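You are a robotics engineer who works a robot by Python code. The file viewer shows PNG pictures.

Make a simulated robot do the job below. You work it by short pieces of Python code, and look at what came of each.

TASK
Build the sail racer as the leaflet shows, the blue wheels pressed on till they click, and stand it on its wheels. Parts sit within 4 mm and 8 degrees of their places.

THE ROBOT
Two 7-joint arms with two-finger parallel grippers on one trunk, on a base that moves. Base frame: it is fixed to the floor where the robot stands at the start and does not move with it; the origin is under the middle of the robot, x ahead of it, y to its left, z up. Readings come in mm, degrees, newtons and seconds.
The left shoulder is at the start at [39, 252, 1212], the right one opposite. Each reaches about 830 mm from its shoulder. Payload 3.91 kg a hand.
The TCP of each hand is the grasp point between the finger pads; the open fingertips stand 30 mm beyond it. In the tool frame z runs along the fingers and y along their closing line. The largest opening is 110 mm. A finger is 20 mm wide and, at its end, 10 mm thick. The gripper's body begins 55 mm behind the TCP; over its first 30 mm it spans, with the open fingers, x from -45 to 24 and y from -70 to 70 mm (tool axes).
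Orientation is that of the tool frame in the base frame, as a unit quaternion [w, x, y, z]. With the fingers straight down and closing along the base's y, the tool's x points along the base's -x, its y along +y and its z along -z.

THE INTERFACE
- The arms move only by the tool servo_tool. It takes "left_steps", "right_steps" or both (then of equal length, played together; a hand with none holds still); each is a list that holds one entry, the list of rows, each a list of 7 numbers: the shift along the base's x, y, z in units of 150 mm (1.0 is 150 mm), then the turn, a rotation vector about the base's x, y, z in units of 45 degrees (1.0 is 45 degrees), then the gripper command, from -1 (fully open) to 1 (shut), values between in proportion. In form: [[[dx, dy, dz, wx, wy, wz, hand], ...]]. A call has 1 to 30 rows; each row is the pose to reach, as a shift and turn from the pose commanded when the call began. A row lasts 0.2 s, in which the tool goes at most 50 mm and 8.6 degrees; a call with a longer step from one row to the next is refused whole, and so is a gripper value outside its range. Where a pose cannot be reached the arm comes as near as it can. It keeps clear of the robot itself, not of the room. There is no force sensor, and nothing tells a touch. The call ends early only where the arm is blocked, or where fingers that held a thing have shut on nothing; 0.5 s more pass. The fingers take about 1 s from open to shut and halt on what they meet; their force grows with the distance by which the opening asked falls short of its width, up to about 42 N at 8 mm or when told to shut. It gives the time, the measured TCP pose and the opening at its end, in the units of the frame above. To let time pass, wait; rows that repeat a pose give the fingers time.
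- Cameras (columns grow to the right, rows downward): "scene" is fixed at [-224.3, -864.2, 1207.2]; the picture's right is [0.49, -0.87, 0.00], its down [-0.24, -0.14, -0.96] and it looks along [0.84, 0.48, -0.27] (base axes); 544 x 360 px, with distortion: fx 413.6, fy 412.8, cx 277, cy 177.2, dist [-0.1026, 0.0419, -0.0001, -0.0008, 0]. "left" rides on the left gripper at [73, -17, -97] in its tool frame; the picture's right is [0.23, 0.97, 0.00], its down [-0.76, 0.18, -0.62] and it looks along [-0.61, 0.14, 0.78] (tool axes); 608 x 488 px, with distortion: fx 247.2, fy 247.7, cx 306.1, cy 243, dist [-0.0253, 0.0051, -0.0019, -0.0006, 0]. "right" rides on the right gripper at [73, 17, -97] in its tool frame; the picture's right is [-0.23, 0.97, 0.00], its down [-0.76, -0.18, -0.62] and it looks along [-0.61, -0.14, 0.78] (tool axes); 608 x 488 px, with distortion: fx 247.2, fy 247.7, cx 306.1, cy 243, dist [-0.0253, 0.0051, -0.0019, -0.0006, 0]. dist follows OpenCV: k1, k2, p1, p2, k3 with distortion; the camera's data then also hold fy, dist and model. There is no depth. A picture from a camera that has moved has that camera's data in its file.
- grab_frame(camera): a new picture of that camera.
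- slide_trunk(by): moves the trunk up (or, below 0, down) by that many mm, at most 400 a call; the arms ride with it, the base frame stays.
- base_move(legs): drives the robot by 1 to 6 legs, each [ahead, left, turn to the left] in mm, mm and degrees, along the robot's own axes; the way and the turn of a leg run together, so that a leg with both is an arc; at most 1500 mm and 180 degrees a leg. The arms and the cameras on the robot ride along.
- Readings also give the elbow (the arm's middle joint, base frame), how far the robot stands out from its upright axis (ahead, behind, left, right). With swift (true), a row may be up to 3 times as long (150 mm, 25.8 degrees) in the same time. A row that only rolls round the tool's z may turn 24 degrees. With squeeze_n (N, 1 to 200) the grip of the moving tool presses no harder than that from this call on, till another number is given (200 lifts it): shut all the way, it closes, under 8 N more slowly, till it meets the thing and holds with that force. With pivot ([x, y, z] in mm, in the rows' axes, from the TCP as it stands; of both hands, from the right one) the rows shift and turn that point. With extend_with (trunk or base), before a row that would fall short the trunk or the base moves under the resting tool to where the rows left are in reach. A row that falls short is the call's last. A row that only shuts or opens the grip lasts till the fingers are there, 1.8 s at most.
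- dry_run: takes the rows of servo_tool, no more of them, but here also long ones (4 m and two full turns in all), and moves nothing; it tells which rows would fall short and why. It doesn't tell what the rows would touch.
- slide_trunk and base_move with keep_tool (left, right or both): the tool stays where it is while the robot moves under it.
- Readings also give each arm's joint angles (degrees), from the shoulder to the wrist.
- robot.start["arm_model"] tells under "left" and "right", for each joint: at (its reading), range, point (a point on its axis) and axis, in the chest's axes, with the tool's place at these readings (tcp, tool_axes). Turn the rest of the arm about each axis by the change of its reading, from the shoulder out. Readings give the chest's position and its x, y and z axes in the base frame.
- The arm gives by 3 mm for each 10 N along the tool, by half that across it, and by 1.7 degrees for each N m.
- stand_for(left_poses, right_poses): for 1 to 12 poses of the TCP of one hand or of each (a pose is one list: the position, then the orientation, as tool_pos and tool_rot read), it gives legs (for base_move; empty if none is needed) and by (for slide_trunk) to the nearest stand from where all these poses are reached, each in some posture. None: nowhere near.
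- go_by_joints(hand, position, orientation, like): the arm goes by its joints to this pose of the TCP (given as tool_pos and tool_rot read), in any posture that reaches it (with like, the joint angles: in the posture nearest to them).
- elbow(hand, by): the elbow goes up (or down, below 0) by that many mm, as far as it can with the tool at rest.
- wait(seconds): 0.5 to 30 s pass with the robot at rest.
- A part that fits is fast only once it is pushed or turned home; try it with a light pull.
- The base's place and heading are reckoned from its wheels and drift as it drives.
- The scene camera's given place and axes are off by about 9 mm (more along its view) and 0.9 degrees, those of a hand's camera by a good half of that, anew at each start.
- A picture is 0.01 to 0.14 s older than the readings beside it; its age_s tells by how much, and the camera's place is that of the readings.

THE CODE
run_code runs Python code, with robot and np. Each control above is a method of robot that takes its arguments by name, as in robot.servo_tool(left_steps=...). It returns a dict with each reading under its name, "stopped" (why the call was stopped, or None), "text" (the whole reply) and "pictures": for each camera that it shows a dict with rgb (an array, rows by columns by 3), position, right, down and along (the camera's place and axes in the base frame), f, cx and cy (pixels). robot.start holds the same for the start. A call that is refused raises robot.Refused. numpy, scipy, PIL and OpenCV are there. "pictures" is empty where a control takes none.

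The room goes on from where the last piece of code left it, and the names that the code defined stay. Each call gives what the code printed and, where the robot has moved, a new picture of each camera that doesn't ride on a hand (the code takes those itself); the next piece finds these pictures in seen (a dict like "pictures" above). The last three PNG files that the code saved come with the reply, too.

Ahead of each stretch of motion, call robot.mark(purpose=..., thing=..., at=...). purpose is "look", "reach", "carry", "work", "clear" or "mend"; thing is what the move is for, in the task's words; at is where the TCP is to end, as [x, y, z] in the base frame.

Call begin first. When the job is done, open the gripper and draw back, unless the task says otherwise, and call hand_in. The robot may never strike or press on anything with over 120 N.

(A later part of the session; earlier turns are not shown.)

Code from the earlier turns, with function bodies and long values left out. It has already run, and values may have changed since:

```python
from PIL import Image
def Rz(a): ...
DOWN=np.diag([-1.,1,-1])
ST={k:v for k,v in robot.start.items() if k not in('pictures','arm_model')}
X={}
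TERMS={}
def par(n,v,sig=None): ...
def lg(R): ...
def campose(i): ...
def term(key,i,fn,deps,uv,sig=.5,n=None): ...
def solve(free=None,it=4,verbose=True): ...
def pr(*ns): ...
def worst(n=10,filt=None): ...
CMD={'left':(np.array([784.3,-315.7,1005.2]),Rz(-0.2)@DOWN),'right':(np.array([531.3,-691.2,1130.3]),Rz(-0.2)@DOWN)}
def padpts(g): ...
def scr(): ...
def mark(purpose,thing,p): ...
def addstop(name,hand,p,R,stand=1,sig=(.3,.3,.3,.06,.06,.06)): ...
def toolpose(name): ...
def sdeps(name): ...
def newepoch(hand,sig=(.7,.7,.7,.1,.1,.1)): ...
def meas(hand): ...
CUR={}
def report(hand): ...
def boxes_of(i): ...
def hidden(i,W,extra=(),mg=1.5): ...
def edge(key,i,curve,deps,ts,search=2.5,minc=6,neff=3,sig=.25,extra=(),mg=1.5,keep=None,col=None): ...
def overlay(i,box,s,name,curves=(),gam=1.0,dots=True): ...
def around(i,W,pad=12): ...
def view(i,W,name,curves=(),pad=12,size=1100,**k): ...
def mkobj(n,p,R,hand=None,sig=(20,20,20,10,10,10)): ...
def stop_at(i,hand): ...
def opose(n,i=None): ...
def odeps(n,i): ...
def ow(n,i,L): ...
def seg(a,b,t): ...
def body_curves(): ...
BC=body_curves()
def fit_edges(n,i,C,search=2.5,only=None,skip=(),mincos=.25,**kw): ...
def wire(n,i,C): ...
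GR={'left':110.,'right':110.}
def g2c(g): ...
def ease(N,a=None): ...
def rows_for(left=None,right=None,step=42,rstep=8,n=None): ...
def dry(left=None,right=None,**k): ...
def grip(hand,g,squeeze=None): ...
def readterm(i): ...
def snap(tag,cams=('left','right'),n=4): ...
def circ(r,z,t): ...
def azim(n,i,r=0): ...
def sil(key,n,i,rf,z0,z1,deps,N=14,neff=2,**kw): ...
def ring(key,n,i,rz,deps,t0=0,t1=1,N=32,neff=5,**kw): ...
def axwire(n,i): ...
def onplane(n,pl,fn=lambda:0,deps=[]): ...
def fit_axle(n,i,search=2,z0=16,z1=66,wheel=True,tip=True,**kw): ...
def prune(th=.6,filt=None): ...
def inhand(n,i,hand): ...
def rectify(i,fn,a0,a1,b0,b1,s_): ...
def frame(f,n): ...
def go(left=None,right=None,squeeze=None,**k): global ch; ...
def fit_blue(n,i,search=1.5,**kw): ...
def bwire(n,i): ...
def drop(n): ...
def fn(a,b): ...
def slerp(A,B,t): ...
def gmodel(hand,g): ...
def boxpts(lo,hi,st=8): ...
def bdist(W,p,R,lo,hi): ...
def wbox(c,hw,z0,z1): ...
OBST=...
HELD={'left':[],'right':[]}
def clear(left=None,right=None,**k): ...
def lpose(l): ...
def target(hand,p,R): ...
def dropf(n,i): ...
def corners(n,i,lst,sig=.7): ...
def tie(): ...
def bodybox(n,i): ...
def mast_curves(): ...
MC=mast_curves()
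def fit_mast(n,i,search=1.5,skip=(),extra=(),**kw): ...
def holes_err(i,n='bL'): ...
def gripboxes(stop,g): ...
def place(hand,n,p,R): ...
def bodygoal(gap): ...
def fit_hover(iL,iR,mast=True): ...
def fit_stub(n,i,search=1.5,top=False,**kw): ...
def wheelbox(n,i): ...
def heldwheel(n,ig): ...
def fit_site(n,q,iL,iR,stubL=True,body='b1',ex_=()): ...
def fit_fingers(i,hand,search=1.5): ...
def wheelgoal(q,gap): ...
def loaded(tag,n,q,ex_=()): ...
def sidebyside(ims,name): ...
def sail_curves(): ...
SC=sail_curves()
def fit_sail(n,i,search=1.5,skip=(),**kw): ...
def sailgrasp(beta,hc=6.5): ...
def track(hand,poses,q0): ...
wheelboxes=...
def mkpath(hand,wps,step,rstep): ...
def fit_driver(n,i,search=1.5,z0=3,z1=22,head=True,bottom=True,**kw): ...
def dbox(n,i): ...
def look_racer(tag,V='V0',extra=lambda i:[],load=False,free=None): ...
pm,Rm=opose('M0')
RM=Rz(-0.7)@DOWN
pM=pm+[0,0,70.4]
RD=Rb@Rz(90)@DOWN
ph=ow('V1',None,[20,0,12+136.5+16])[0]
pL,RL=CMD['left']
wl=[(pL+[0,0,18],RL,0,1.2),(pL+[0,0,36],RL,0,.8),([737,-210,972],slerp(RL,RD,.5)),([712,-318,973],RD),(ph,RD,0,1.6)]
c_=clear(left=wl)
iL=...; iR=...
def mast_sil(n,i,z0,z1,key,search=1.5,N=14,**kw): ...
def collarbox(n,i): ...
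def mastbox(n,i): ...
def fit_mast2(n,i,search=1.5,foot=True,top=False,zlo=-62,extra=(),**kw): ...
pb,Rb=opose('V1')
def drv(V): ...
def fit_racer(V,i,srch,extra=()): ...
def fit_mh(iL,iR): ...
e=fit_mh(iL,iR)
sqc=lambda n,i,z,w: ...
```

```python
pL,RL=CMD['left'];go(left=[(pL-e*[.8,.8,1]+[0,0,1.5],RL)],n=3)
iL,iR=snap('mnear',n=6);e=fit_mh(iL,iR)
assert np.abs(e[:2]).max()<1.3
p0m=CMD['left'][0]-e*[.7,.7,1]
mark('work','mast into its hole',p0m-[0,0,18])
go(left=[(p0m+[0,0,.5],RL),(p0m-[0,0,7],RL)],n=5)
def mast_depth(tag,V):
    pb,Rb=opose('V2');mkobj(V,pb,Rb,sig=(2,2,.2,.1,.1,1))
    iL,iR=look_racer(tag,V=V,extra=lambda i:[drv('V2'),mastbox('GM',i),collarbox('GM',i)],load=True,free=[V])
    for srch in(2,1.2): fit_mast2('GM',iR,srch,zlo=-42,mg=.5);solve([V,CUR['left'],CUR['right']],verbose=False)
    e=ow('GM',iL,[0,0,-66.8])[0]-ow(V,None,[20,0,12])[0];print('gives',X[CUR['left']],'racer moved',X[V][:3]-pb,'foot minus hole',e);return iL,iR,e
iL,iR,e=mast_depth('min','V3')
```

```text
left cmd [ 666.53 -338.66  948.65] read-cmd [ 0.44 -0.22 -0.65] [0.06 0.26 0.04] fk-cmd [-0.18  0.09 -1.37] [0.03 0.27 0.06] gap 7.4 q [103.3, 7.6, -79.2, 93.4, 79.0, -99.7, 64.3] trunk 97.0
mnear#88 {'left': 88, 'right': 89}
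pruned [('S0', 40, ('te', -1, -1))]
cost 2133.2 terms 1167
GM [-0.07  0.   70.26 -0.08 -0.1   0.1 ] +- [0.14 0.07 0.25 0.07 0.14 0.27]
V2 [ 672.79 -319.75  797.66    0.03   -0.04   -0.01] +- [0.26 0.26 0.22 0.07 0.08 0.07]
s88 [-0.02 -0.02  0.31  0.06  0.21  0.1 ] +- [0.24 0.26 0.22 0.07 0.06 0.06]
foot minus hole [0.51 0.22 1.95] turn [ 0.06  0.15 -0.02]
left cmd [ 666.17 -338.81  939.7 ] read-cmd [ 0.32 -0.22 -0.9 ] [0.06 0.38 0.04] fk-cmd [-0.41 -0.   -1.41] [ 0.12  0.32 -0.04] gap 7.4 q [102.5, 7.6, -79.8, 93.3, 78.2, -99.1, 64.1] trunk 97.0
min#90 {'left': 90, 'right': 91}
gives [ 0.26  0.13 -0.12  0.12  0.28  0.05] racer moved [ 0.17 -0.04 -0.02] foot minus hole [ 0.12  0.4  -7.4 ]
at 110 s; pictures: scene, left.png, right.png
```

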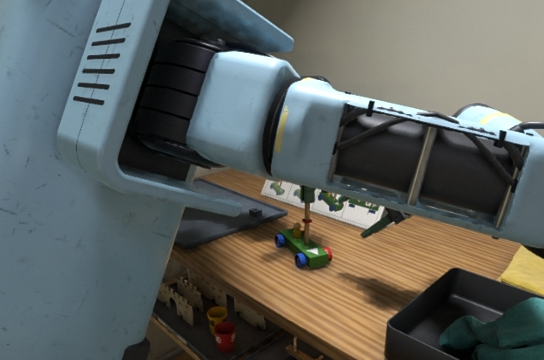

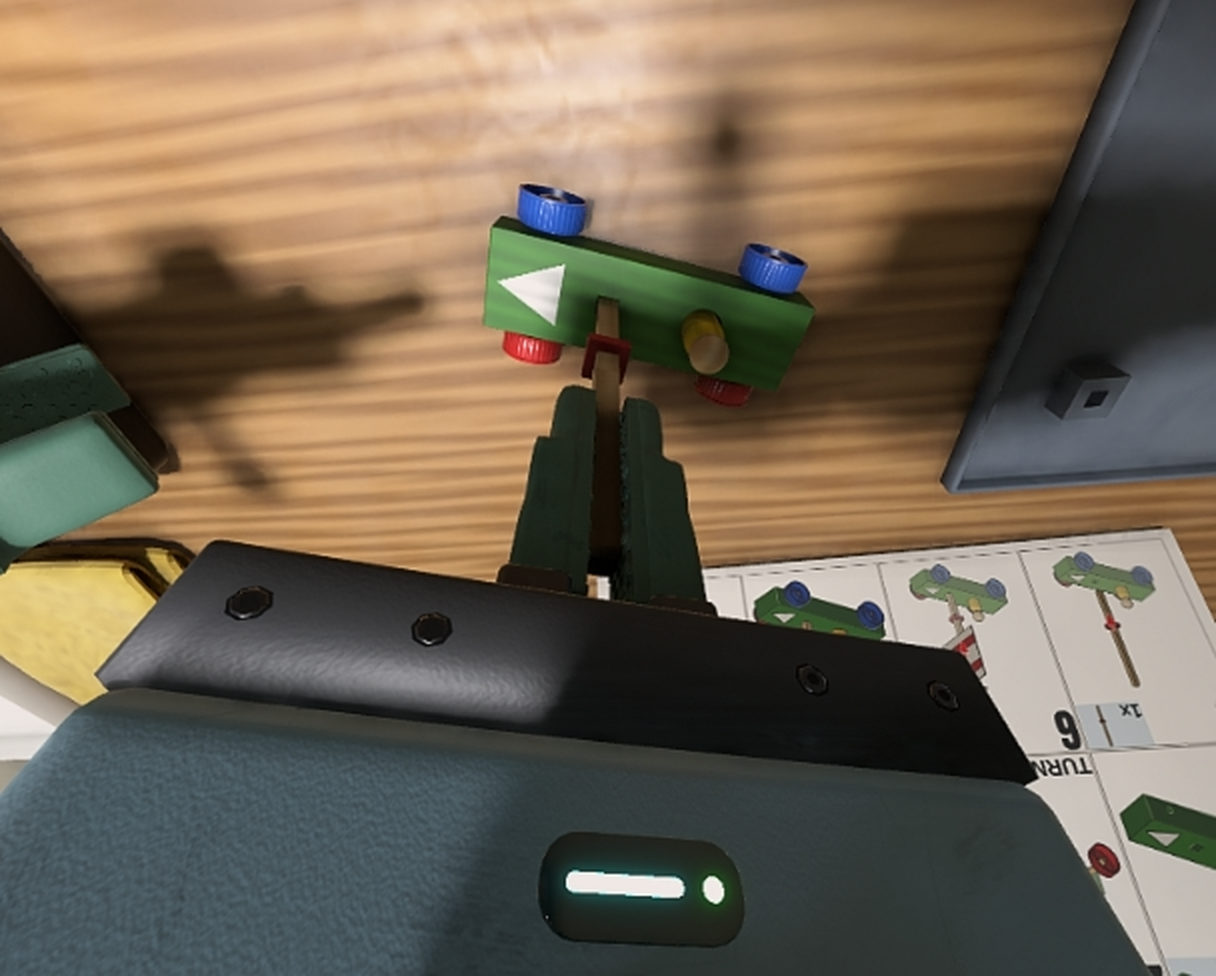

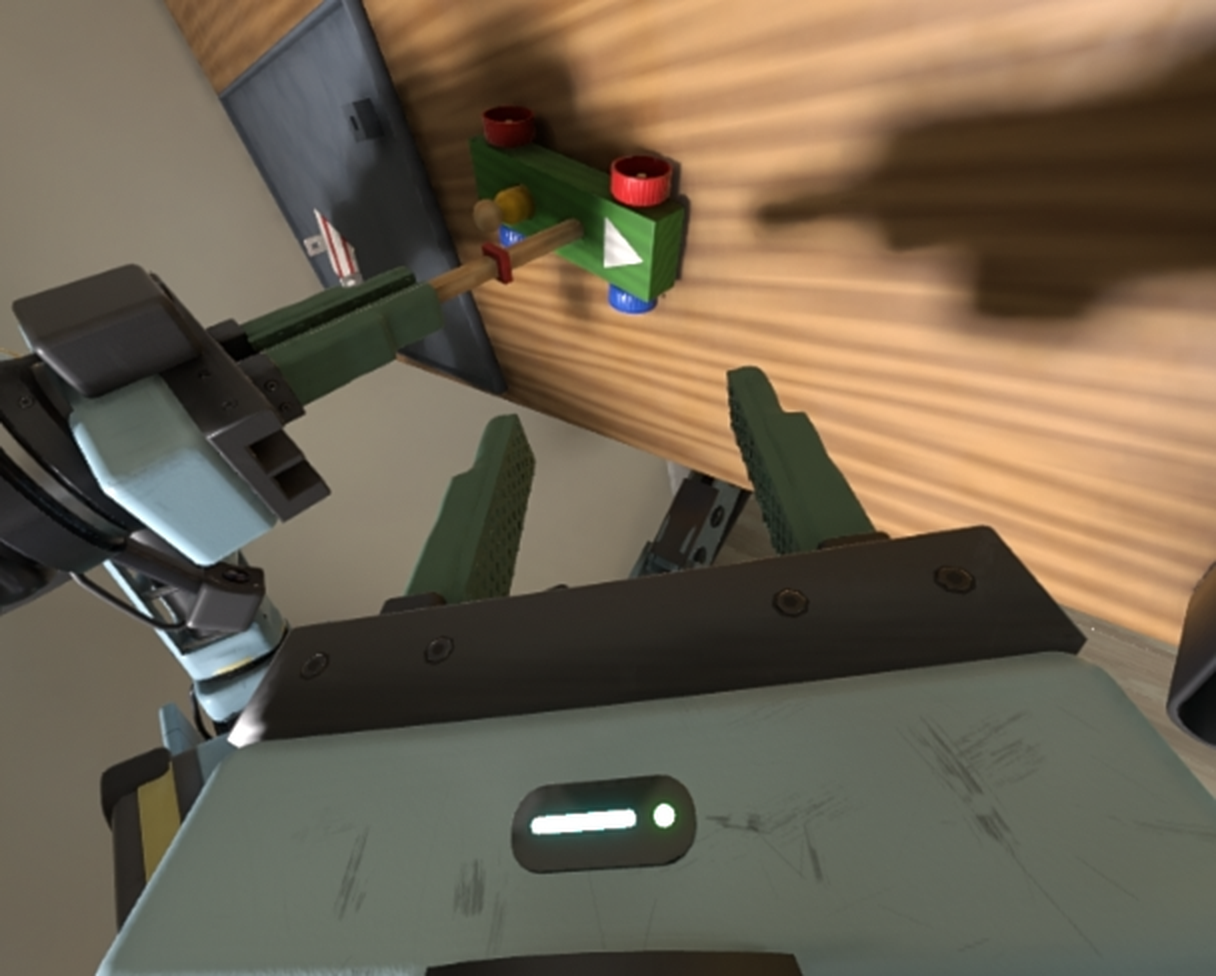

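```python
go(left=[(p0m-[0,.2,21.5],RL)],n=5)
iL,iR,e=mast_depth('mdown','V4')
```

```text
left cmd [ 666.17 -339.01  925.2 ] read-cmd [ 0.79 -0.82  2.6 ] [0.06 0.26 0.04] fk-cmd [0.5  0.36 1.43] [0.03 0.25 0.17] gap 7.4 q [101.4, 7.7, -80.5, 92.9, 77.0, -98.1, 63.8] trunk 97.0
mdown#92 {'left': 92, 'right': 93}
gives [ 0.73 -0.36  2.98  0.06  0.19  0.18] racer moved [ 0.56 -0.62 -0.13] foot minus hole [  0.29   0.19 -18.69]
at 111 s; pictures: scene, left.png, right.png
```

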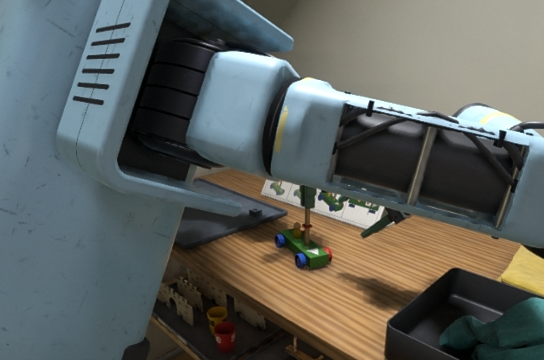

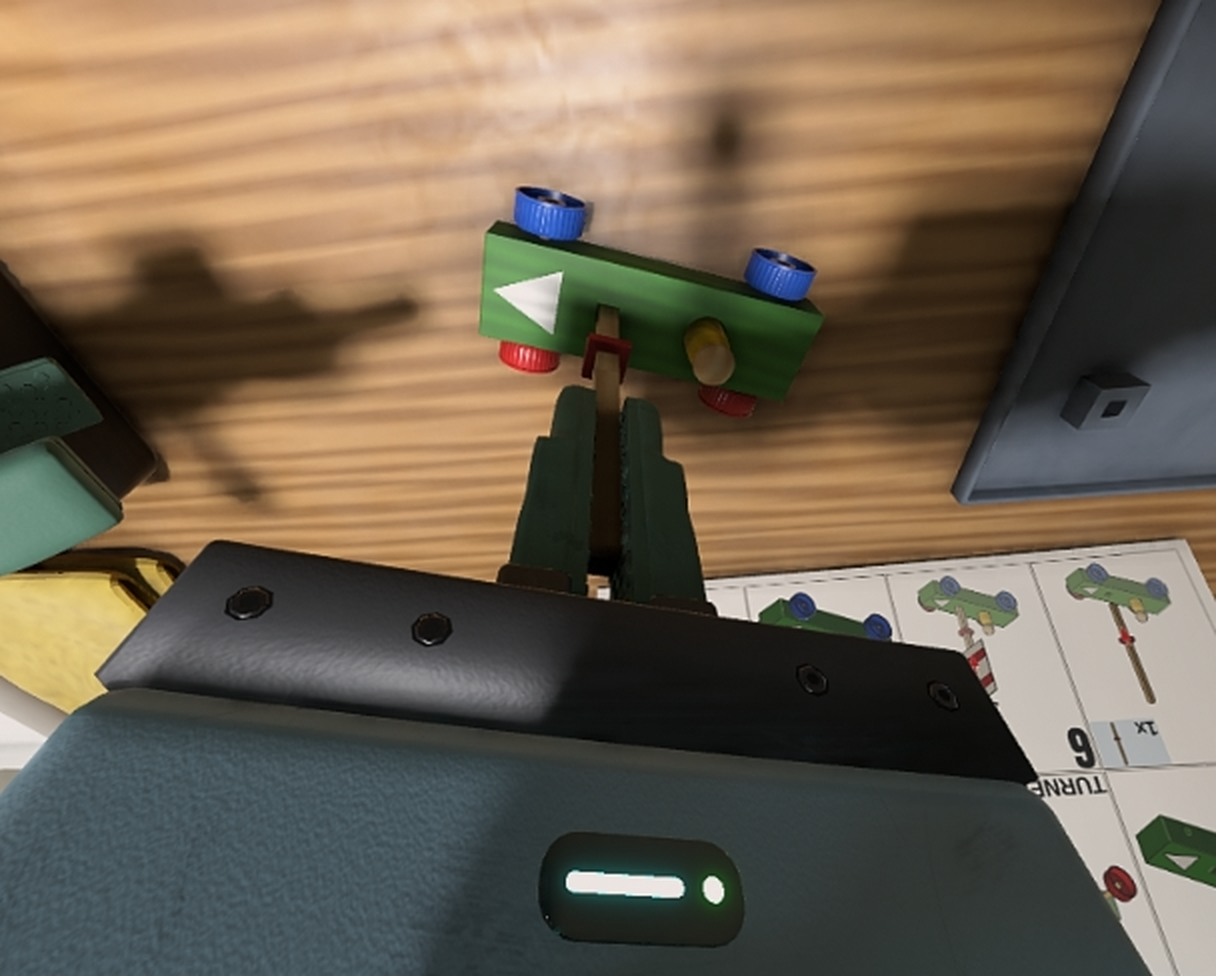

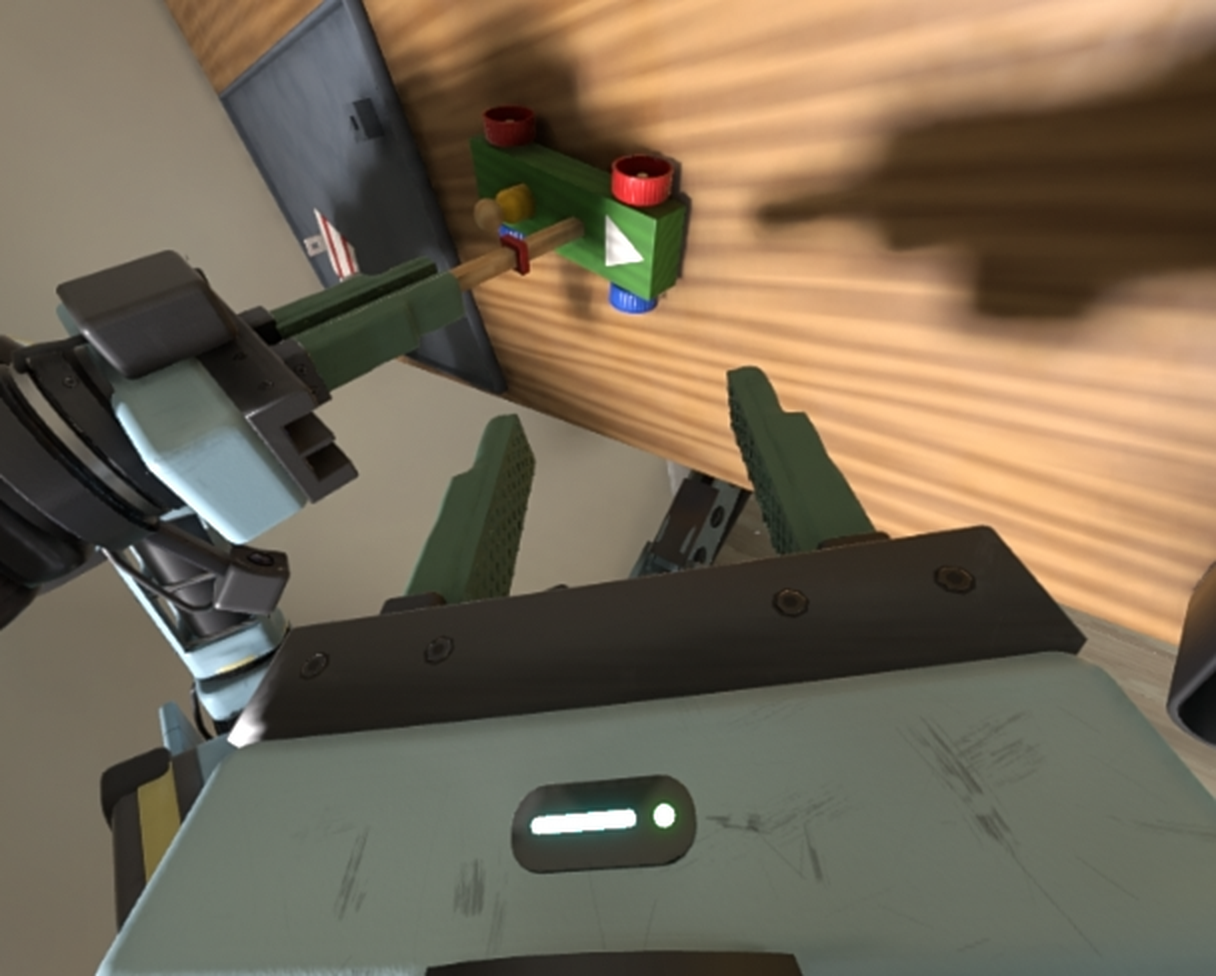

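```python
lo_,Rl=OBST['leaflet'][:2]
ims=[]
for i in(4,):
    t=rectify(i,lambda a,b:lo_+np.outer(-a,Rl[:,0])+np.outer(b,Rl[:,1]),-215,-100,5,140,8);ims.append(Image.fromarray((255*(t/255)**.8).astype(np.uint8)))
sidebyside(ims,'a.png')
HELD['left']=[];OBST['mast']=mastbox('GM',iL);OBST['holder']=wbox([747.8,-76],14,780,800)
ps,Rs=opose('S0');gp,gR=sailgrasp(30,6.5);pS=ps+Rs@gp;RS=Rs@gR;print(pS,RS[:,2],RS[:,0]);pr('S0','sd')
OBST['sail']=(ps,Rs,np.array([0,-48,-42.]),np.array([2,48,42.]));OBST['tab']=(ps,Rs,np.array([-26,-12,40.]),np.array([0,12,42.]))
sv=CMD['left'],GR['left'];CMD['left']=(p0m-[0,.2,18.5],RL);GR['left']=34;pL=CMD['left'][0]
wl=[(pL+RL[:,0]*40+[0,0,4],RL,34,1.3),([612,-230,935],slerp(RL,RS,.25),40),([615,-20,905],slerp(RL,RS,.7),44),(pS-RS[:,2]*45,RS,44)]
clear(left=wl+[(pS,RS)]);dry(left=wl+[(pS,RS)]);CMD['left'],GR['left']=sv
```

```text
[598.36 146.23 817.35] [ 0.29  0.41 -0.87] [-0.49 -0.71 -0.5 ]
S0 [627.62 188.42 784.95   0.11  -0.    -0.23] +- [0.22 0.27 0.32 0.07 0.07 0.05]
sd [48.05 42.04 12.05 25.45  2.06 14.13  4.65  1.2 ] +- [0.08 0.09 0.04 0.12 0.11 0.09 0.04 0.3 ]
clearances {('left', 'driver'): (53.7, 0), ('left', 'mast'): (10.7, 0), ('left', 'hand'): (50.6, 1), ('left', 'tab'): (9.2, 18), ('left', 'table'): (8.8, 19), ('left', 'tray'): (5.3, 19), ('left', 'sail'): (3.3, 19)}
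rows 20 every row is in reach
at 111 s; pictures: scene, a.png
```

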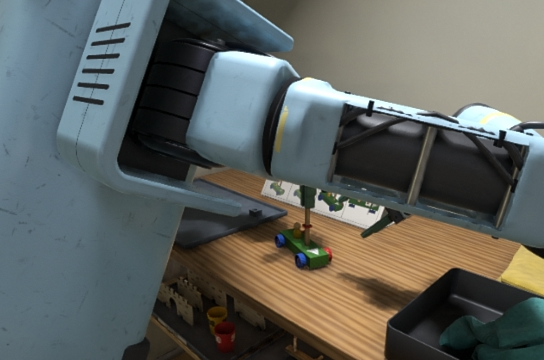

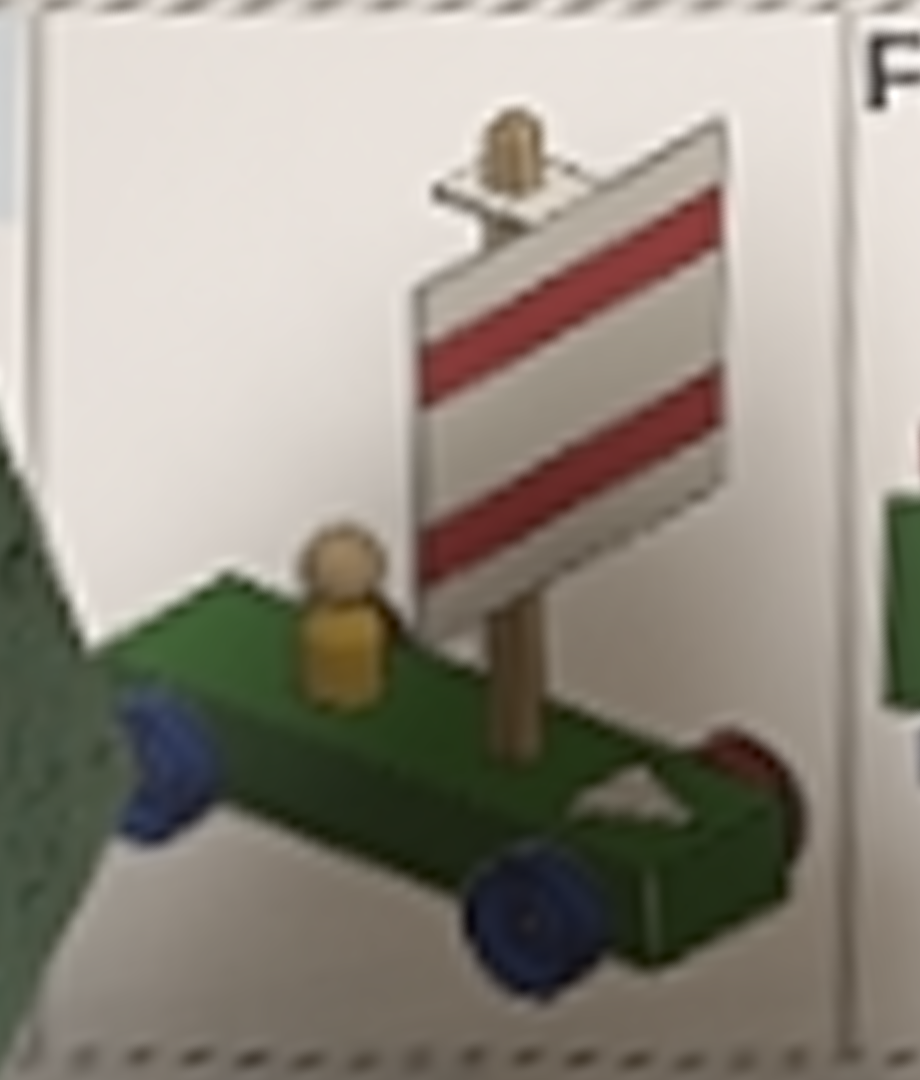

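```python
mark('clear','mast',p0m-[0,.2,18.5])
go(left=[(p0m-[0,.2,18.8],RL)],n=1)
grip('left',34)
iL,iR=snap('mrel')
mark('reach','sail',pS)
go(left=wl);iL,iR=snap('spre',n=6)
```

```text
left cmd [ 666.17 -339.01  927.9 ] read-cmd [ 0.92 -0.88  0.2 ] [0.06 0.26 0.04] fk-cmd [ 0.51 -0.41 -0.35] [0.   0.29 0.08] gap 7.4 q [101.5, 7.6, -80.4, 92.9, 77.1, -98.2, 63.8] trunk 97.0
left cmd [ 666.17 -339.01  927.9 ] read-cmd [ 0.13 -0.08 -1.4 ] [0.06 0.26 0.04] fk-cmd [ 0.33 -0.5  -1.58] [0.01 0.29 0.07] gap 33.8 q [101.4, 7.6, -80.5, 92.9, 77.0, -98.1, 63.8] trunk 97.0
mrel#94 {'left': 94, 'right': 95}
left cmd [585.53 127.67 856.29] read-cmd [-0.   -0.72 -1.19] [-0.   -0.   -0.15] fk-cmd [ 0.51  0.33 -1.42] [ 0.06 -0.13 -0.15] gap 43.0 q [89.5, 82.5, -92.8, 134.2, 39.1, -84.9, 116.2] trunk 97.0
spre#96 {'left': 96, 'right': 97}
at 116 s; pictures: scene, left.png, right.png
```

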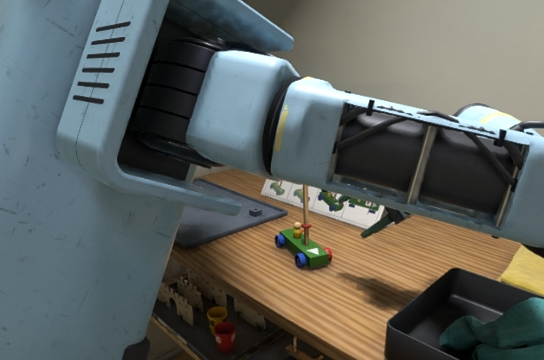

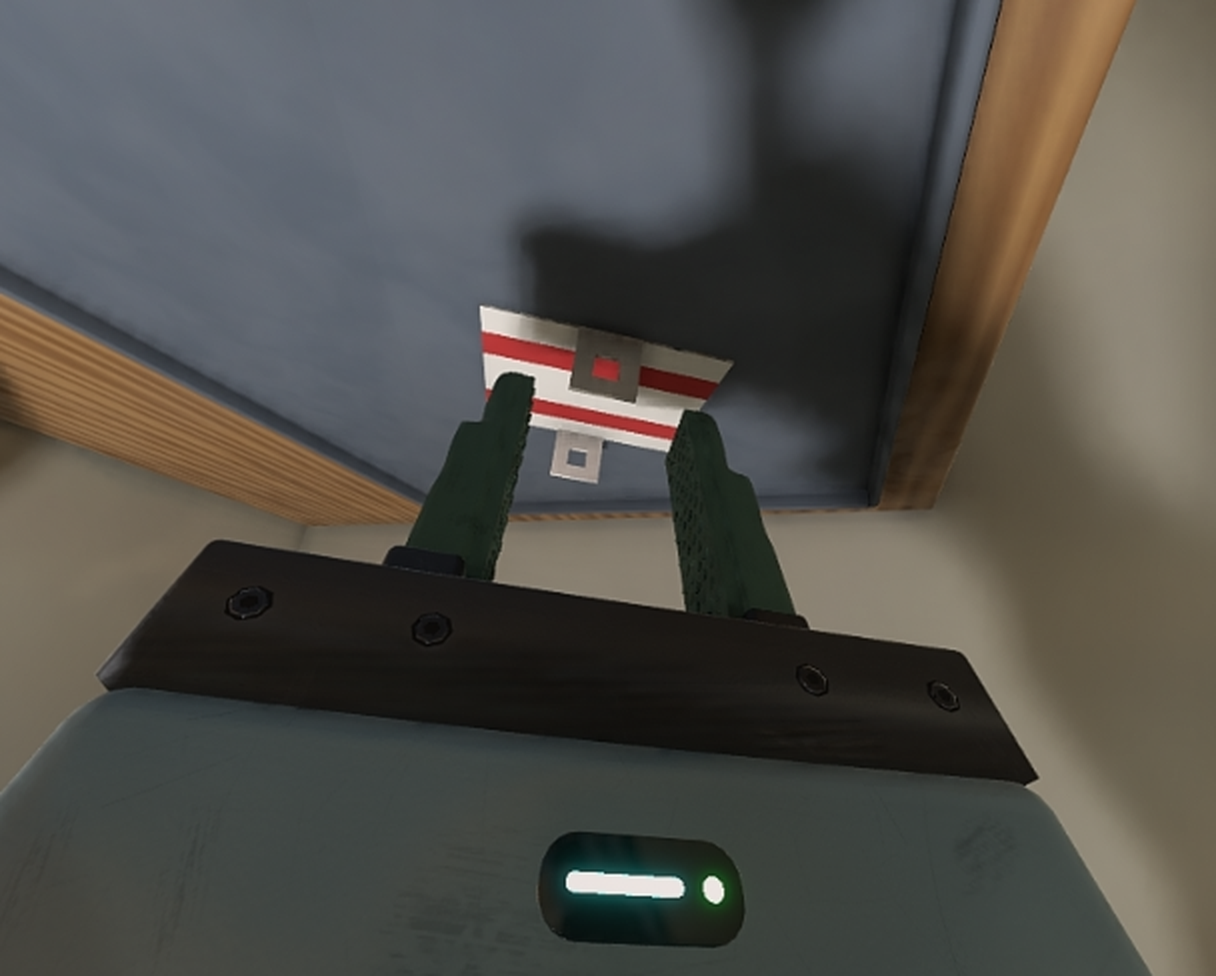

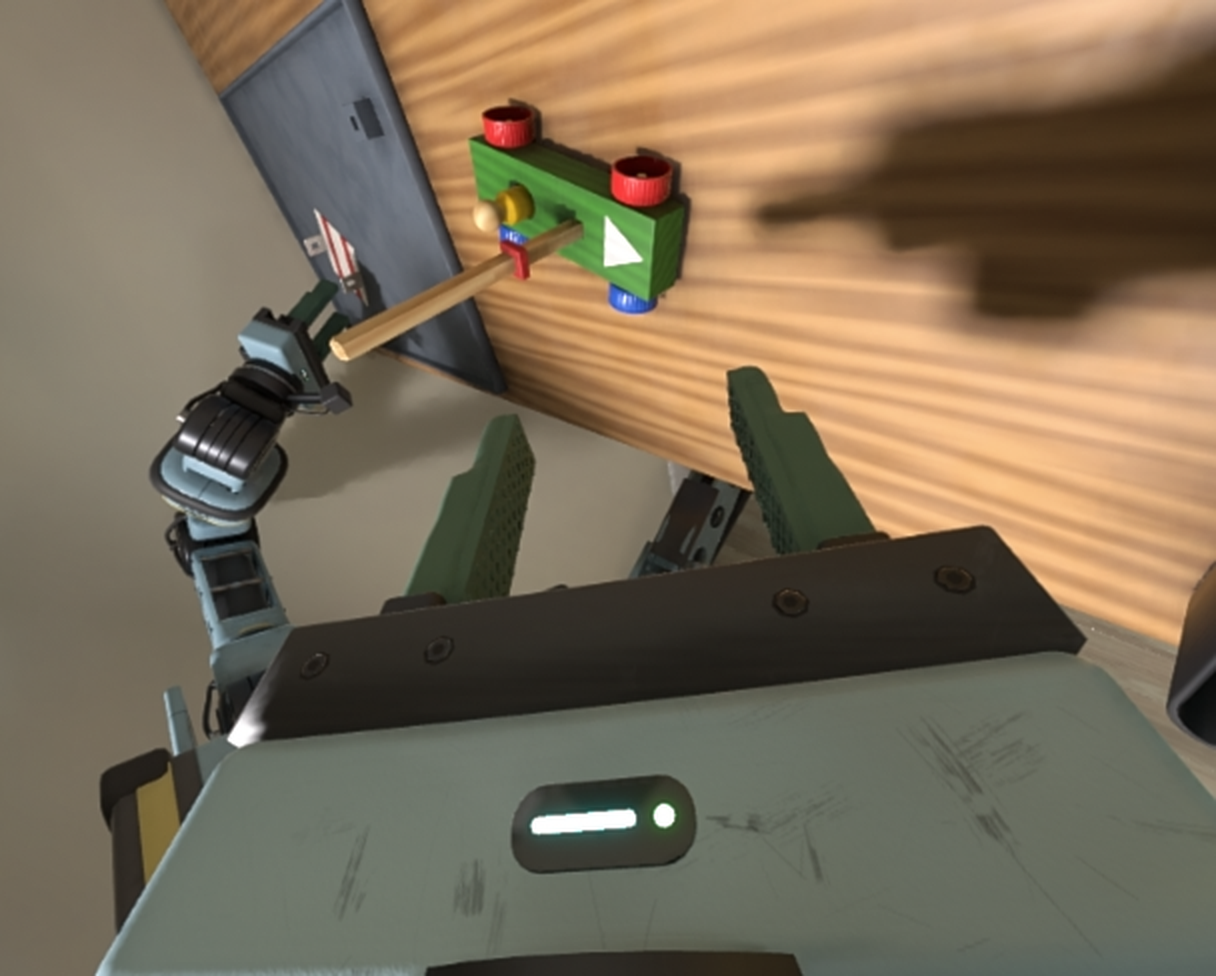

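```python
pm,Rm=opose('GM',92);mkobj('M1',pm,Rm,sig=(4,4,1,3,3,3))
pb,Rb=opose('V4');mkobj('V5',pb,Rb,sig=(2,2,1,.1,.1,1));onplane('V5','ztab',lambda:18.8);TERMS[('on','V5')]['sig']=.2
for srch in(3,2,1.2):
    fit_sail('S0',iL,min(srch,2),mg=1)
    for i in(94,97):
        fit_mast2('M1',i,srch,zlo=-44,top=True,mg=.5);fit_racer('V5',i,min(srch,2),[mastbox('M1',i),collarbox('M1',i)])
    solve(verbose=False)
prune();solve();pr('S0','sd','M1','V5',CUR['left']);worst(filt=lambda k:k[0]=='M1')
print('mast vs body',lg((opose('V5')[1]).T@opose('M1')[1]@Rz(-90)),(ow('M1',None,[[0,0,-48],[0,0,100]])-opose('V5')[0])@opose('V5')[1])
sidebyside([view(iL,np.vstack(wire('S0',iL,SC)),None,gam=.7,size=800),view(97,np.vstack(wire('M1',97,MC)),None,gam=.7,size=750)],'a.png')
ps,Rs=opose('S0');gp,gR=sailgrasp(30,6.)
t_=target('left',ps+Rs@gp,Rs@gR);print(t_[0]-pS,lg(t_[1]@RS.T))
assert np.abs(t_[0]-pS).max()<2.5
go(left=[t_+(38,)],step=18)
grip('left',0,25)
ig,igR=snap('sgrip',n=6)
```

```text
pruned [('S0', 96, ('h', -1, 1, 0)), ('M1', 94, ('sup', -1, 1)), ('M1', 94, ('ct', 2)), ('M1', 94, ('cb', 2)), ('M1', 97, ('slo', 1, 1)), ('M1', 97, ('sup', 1, 1)), ('M1', 97, ('sup', -1, -1)), ('M1', 97, ('ct', 0)), ('M1', 97, ('cb', 0)), ('M1', 97, ('ct', 3))]
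cost 2321.5 terms 1287
S0 [627.64 188.38 785.07   0.11  -0.    -0.23] +- [0.21 0.26 0.29 0.06 0.06 0.05]
sd [48.05 42.04 12.05 25.4   2.08 14.16  4.64  1.2 ] +- [0.08 0.09 0.04 0.11 0.1  0.08 0.04 0.3 ]
M1 [ 665.28 -338.06  858.07    0.04    0.64    2.63] +- [0.35 0.33 0.27 0.12 0.2  1.26]
V5 [ 672.94 -319.96  797.8     0.      0.01    0.01] +- [0.33 0.34 0.22 0.08 0.09 0.09]
s96 [-0.03 -0.04 -0.48  0.06 -0.09 -0.06] +- [0.22 0.25 0.23 0.07 0.07 0.06]
[(0.43, ('M1', 97, ('slo', -1, -1))), (0.34, ('M1', 97, ('ct', 2))), (0.33, ('M1', 94, ('sup', 1, -1))), (0.32, ('M1', 94, ('top', 0))), (0.27, ('M1', 97, ('ct', 1))), (0.24, ('M1', 94, ('ct', 1))), (0.23, ('M1', 97, ('cb', 3))), (0.23, ('M1', 94, ('slo', -1, 1))), (0.19, ('M1', 94, ('slo', 1, -1))), (0.13, ('M1', 97, ('top', 2)))] median 0.26
mast vs body [-0.74 -0.18  2.41] [[ 19.76  -1.75  12.28]
 [ 19.26   0.16 160.27]]
[-0.09 -0.05  0.42] [-0.04  0.07  0.1 ]
left cmd [598.27 146.18 817.77] read-cmd [-0.42  0.45 -0.07] [ 0.1  -0.06  0.03] fk-cmd [ 0.25  0.26 -1.09] [ 0.17 -0.05  0.07] gap 37.3 q [85.8, 80.5, -94.2, 126.9, 35.7, -78.8, 116.0] trunk 97.0
left cmd [598.27 146.18 817.77] read-cmd [-0.32  0.48  0.13] [ 0.19 -0.14 -0.09] fk-cmd [ 0.12 -0.35 -1.02] [ 0.11 -0.04 -0.01] gap 23.6 q [85.8, 80.5, -94.2, 127.0, 35.7, -78.8, 116.0] trunk 97.0
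sgrip#98 {'left': 98, 'right': 99}
at 119 s; pictures: scene, a.png, left.png, right.png
```

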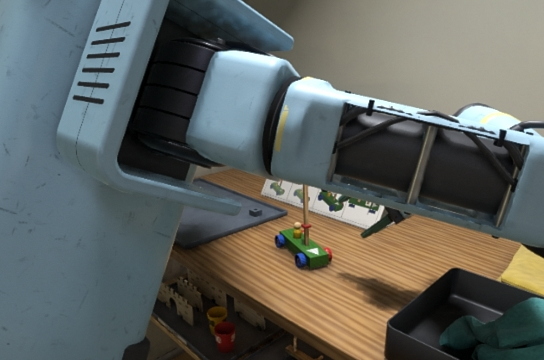

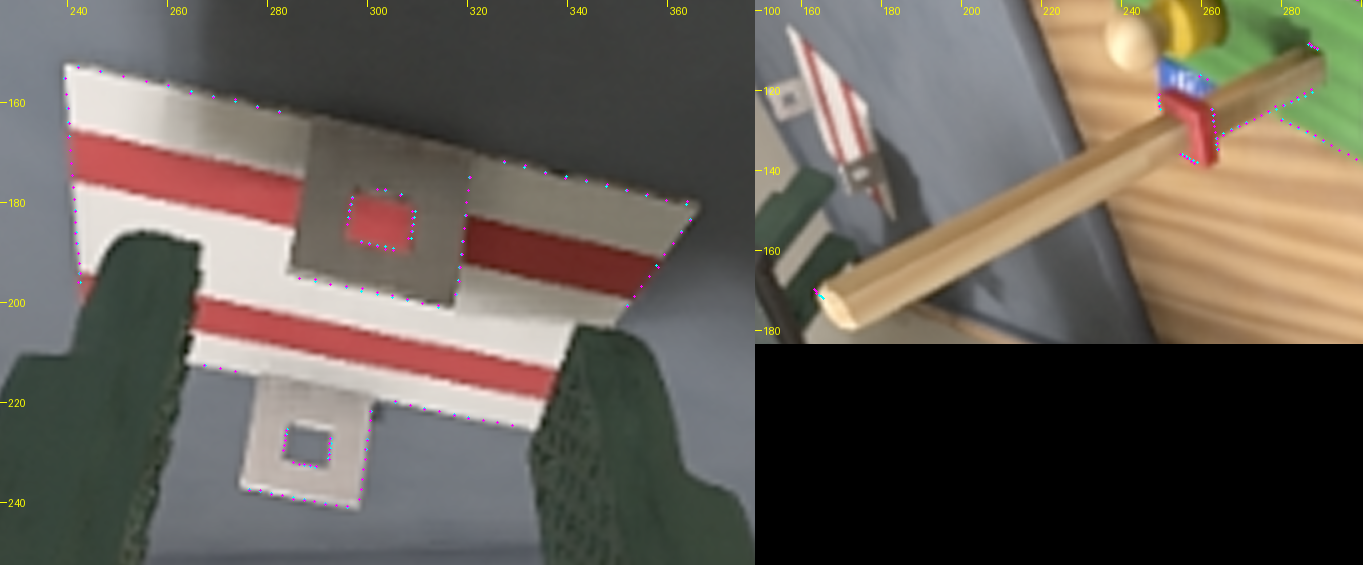

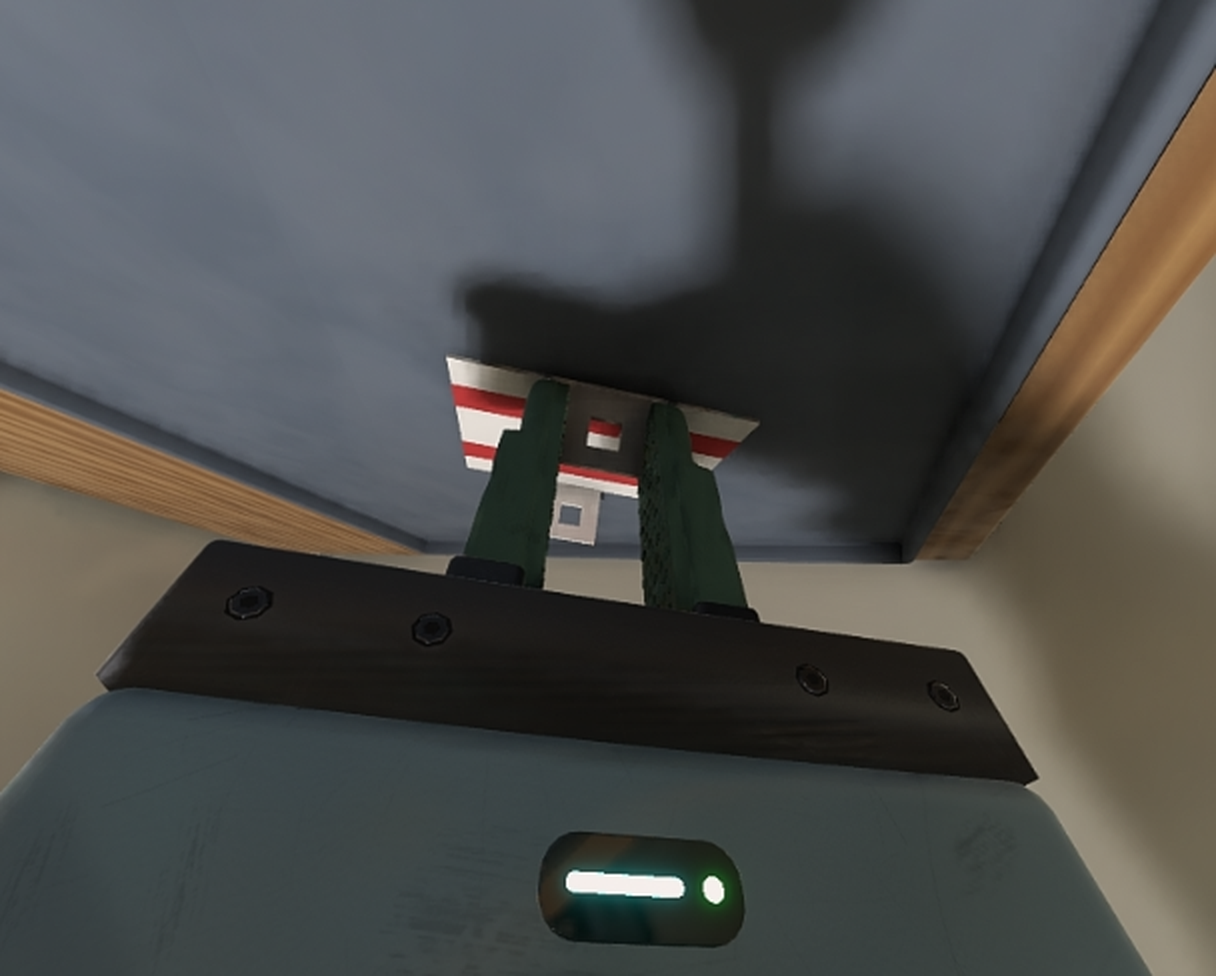

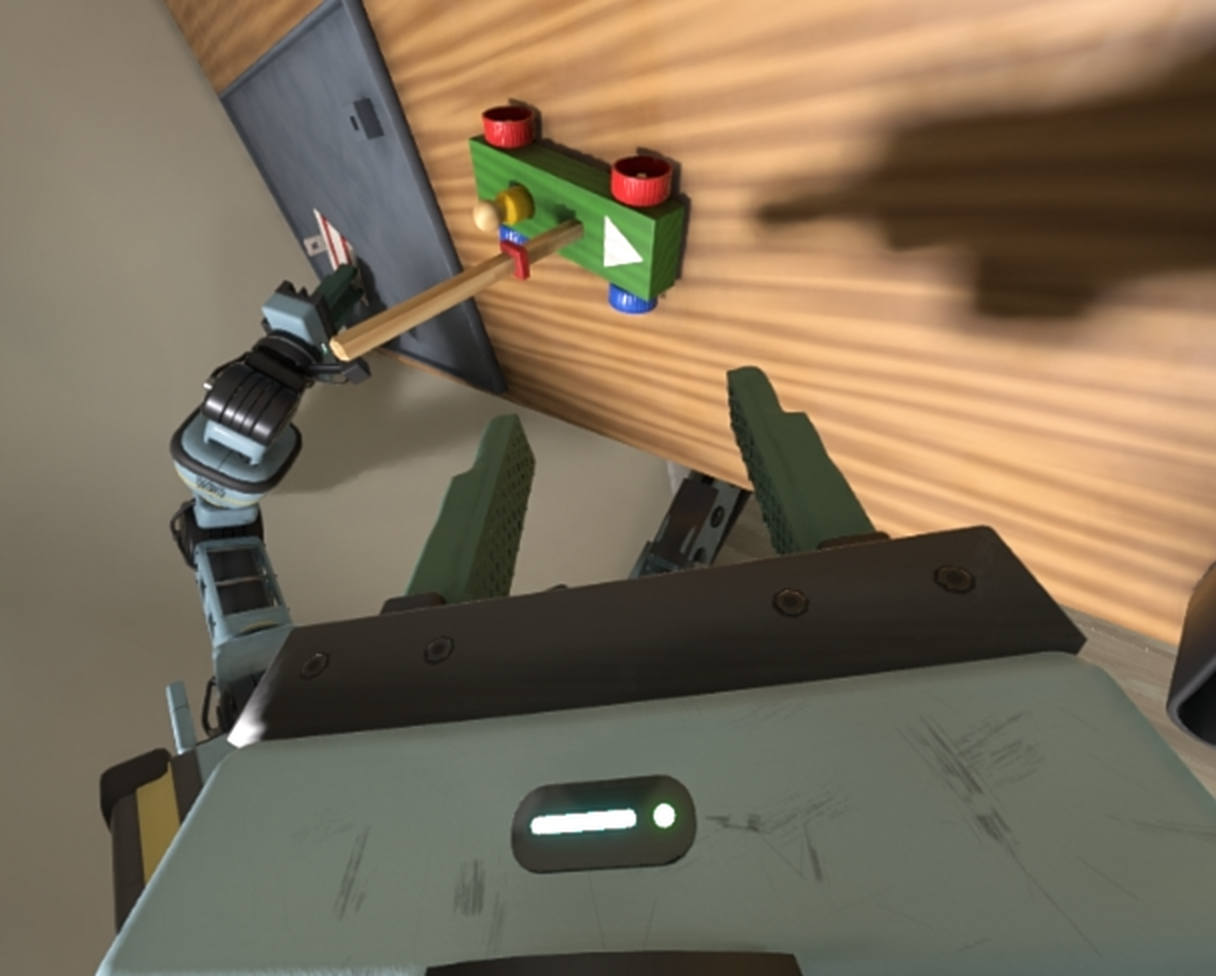

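```python
drop('M1');pm,Rm=opose('GM',92);mkobj('M1',pm,Rm,sig=(6,6,.4,3,3,2))
def inhole(m,V): term(('hole',m),None,lambda:((ow(m,None,[0,0,-56])[0]-opose(V)[0])@opose(V)[1]-[20,0,4.3])/np.array([.2,.2,.3]),[m,V],None,1.)
inhole('M1','V5')
corners('M1',97,[((0,0,99.7),(168,173.3))],1.);solve(['M1'],verbose=False)
for srch in(3,2,1.2):
    for i in(97,99): fit_mast2('M1',i,srch,zlo=-44,top=True,mg=.5)
    solve(['M1'],verbose=False)
worst(filt=lambda k:k[0]=='M1');pr('M1')
def mastrep(m,V): print('mast vs body',lg((opose(V)[1]).T@opose(m)[1]@Rz(-90)),((ow(m,None,[[0,0,-48],[0,0,100]])-opose(V)[0])@opose(V)[1]).tolist())
mastrep('M1','V5')
p_,R_=inhand('S0',ig,'left');mkobj('GS',p_,R_,hand='left',sig=(1,.3,1,.5,1.5,.5))
for srch in(2,1.2): fit_sail('GS',ig,srch,mg=.5,minc=5);solve(['GS'],verbose=False)
pr('GS');print(p_)
sidebyside([view(ig,np.vstack(wire('GS',ig,SC)),None,gam=.7,size=800),view(99,np.vstack(wire('M1',99,MC)),None,gam=.7,size=750)],'a.png')
for k in('sail','tab'): OBST.pop(k,None)
OBST['mast']=mastbox('M1',None)
po,Ro=opose('GS');cs=np.array([[x,y,z] for x in(-26,2) for y in(-48,48) for z in(-42,42)])
HELD['left']=[(lambda q:(q-1,q+1))(Ro@np.array([x,y,z])+po) for x in(0,) for y in(-48,0,48) for z in(-42,0,42)]+[(lambda q:(q-1,q+1))(Ro@np.array([-26,0,-42])+po)]
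def sailgoal(gap,m='M1',upright=True):
    pm,Rm=opose(m);top=pm+Rm@[0,0,X['md'][3]];R=Rm@Rz(-90)
    if upright: R=Rz(np.degrees(np.arctan2(R[1,0],R[0,0])))
    return top+R@[X['sd'][5],0,42+gap],R
t_=place('left','GS',*sailgoal(50));print(t_[0],t_[1][:,2])
pL,RL=CMD['left']
wl=[(pL+[2,-2,35],RL,0,1.5),([630,60,945],slerp(RL,t_[1],.35)),([668,-150,1070],slerp(RL,t_[1],.8)),t_]
c_=clear(left=wl)
if dry(left=wl):
    mark('carry','sail',t_[0]-[0,0,150])
    go(left=wl);iL,iR=snap('shover',n=6)
```

```text
[(1.61, ('M1', 97, ('pts',))), (0.51, ('M1', 99, ('ct', 3))), (0.51, ('M1', 97, ('ct', 3))), (0.42, ('M1', 99, ('top', 2))), (0.41, ('M1', 97, ('top', 1))), (0.39, ('M1', 97, ('top', 2))), (0.36, ('M1', 99, ('ct', 0))), (0.34, ('M1', 97, ('ct', 0))), (0.32, ('M1', 99, ('top', 1))), (0.28, ('M1', 97, ('sup', -1, -1)))] median 0.24
M1 [ 664.4  -338.75  858.42   -0.31   -1.98    0.49] +- [0.1  0.35 0.2  0.4  0.12 1.22]
mast vs body [1.86 0.35 0.28] [[20.240333530214276, -0.1725257574564565, 12.656711169191501], [21.162148930733878, -4.978682185511317, 160.5757806523262]]
GS [-27.89  -0.14  53.98   0.11   0.27   0.04] +- [0.2  0.07 0.26 0.12 0.09 0.08]
[-28.    -0.07  53.54]
[ 666.87 -321.08 1101.66] [-0.29 -0.82 -0.5 ]
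clearances {('left', 'table'): (10.7, 0), ('left', 'tray'): (7.2, 0), ('left', 'mast'): (46.6, 20)}
rows 23 every row is in reach
left cmd [ 666.87 -321.08 1101.66] read-cmd [ 0.2   0.   -1.16] [-0.    0.11 -0.09] fk-cmd [ 0.5   0.22 -1.61] [ 0.02  0.24 -0.09] gap 23.1 q [105.1, 30.9, -69.8, 99.2, 126.0, -62.4, 132.2] trunk 97.0
shover#100 {'left': 100, 'right': 101}
at 124 s; pictures: scene, a.png, left.png, right.png
```

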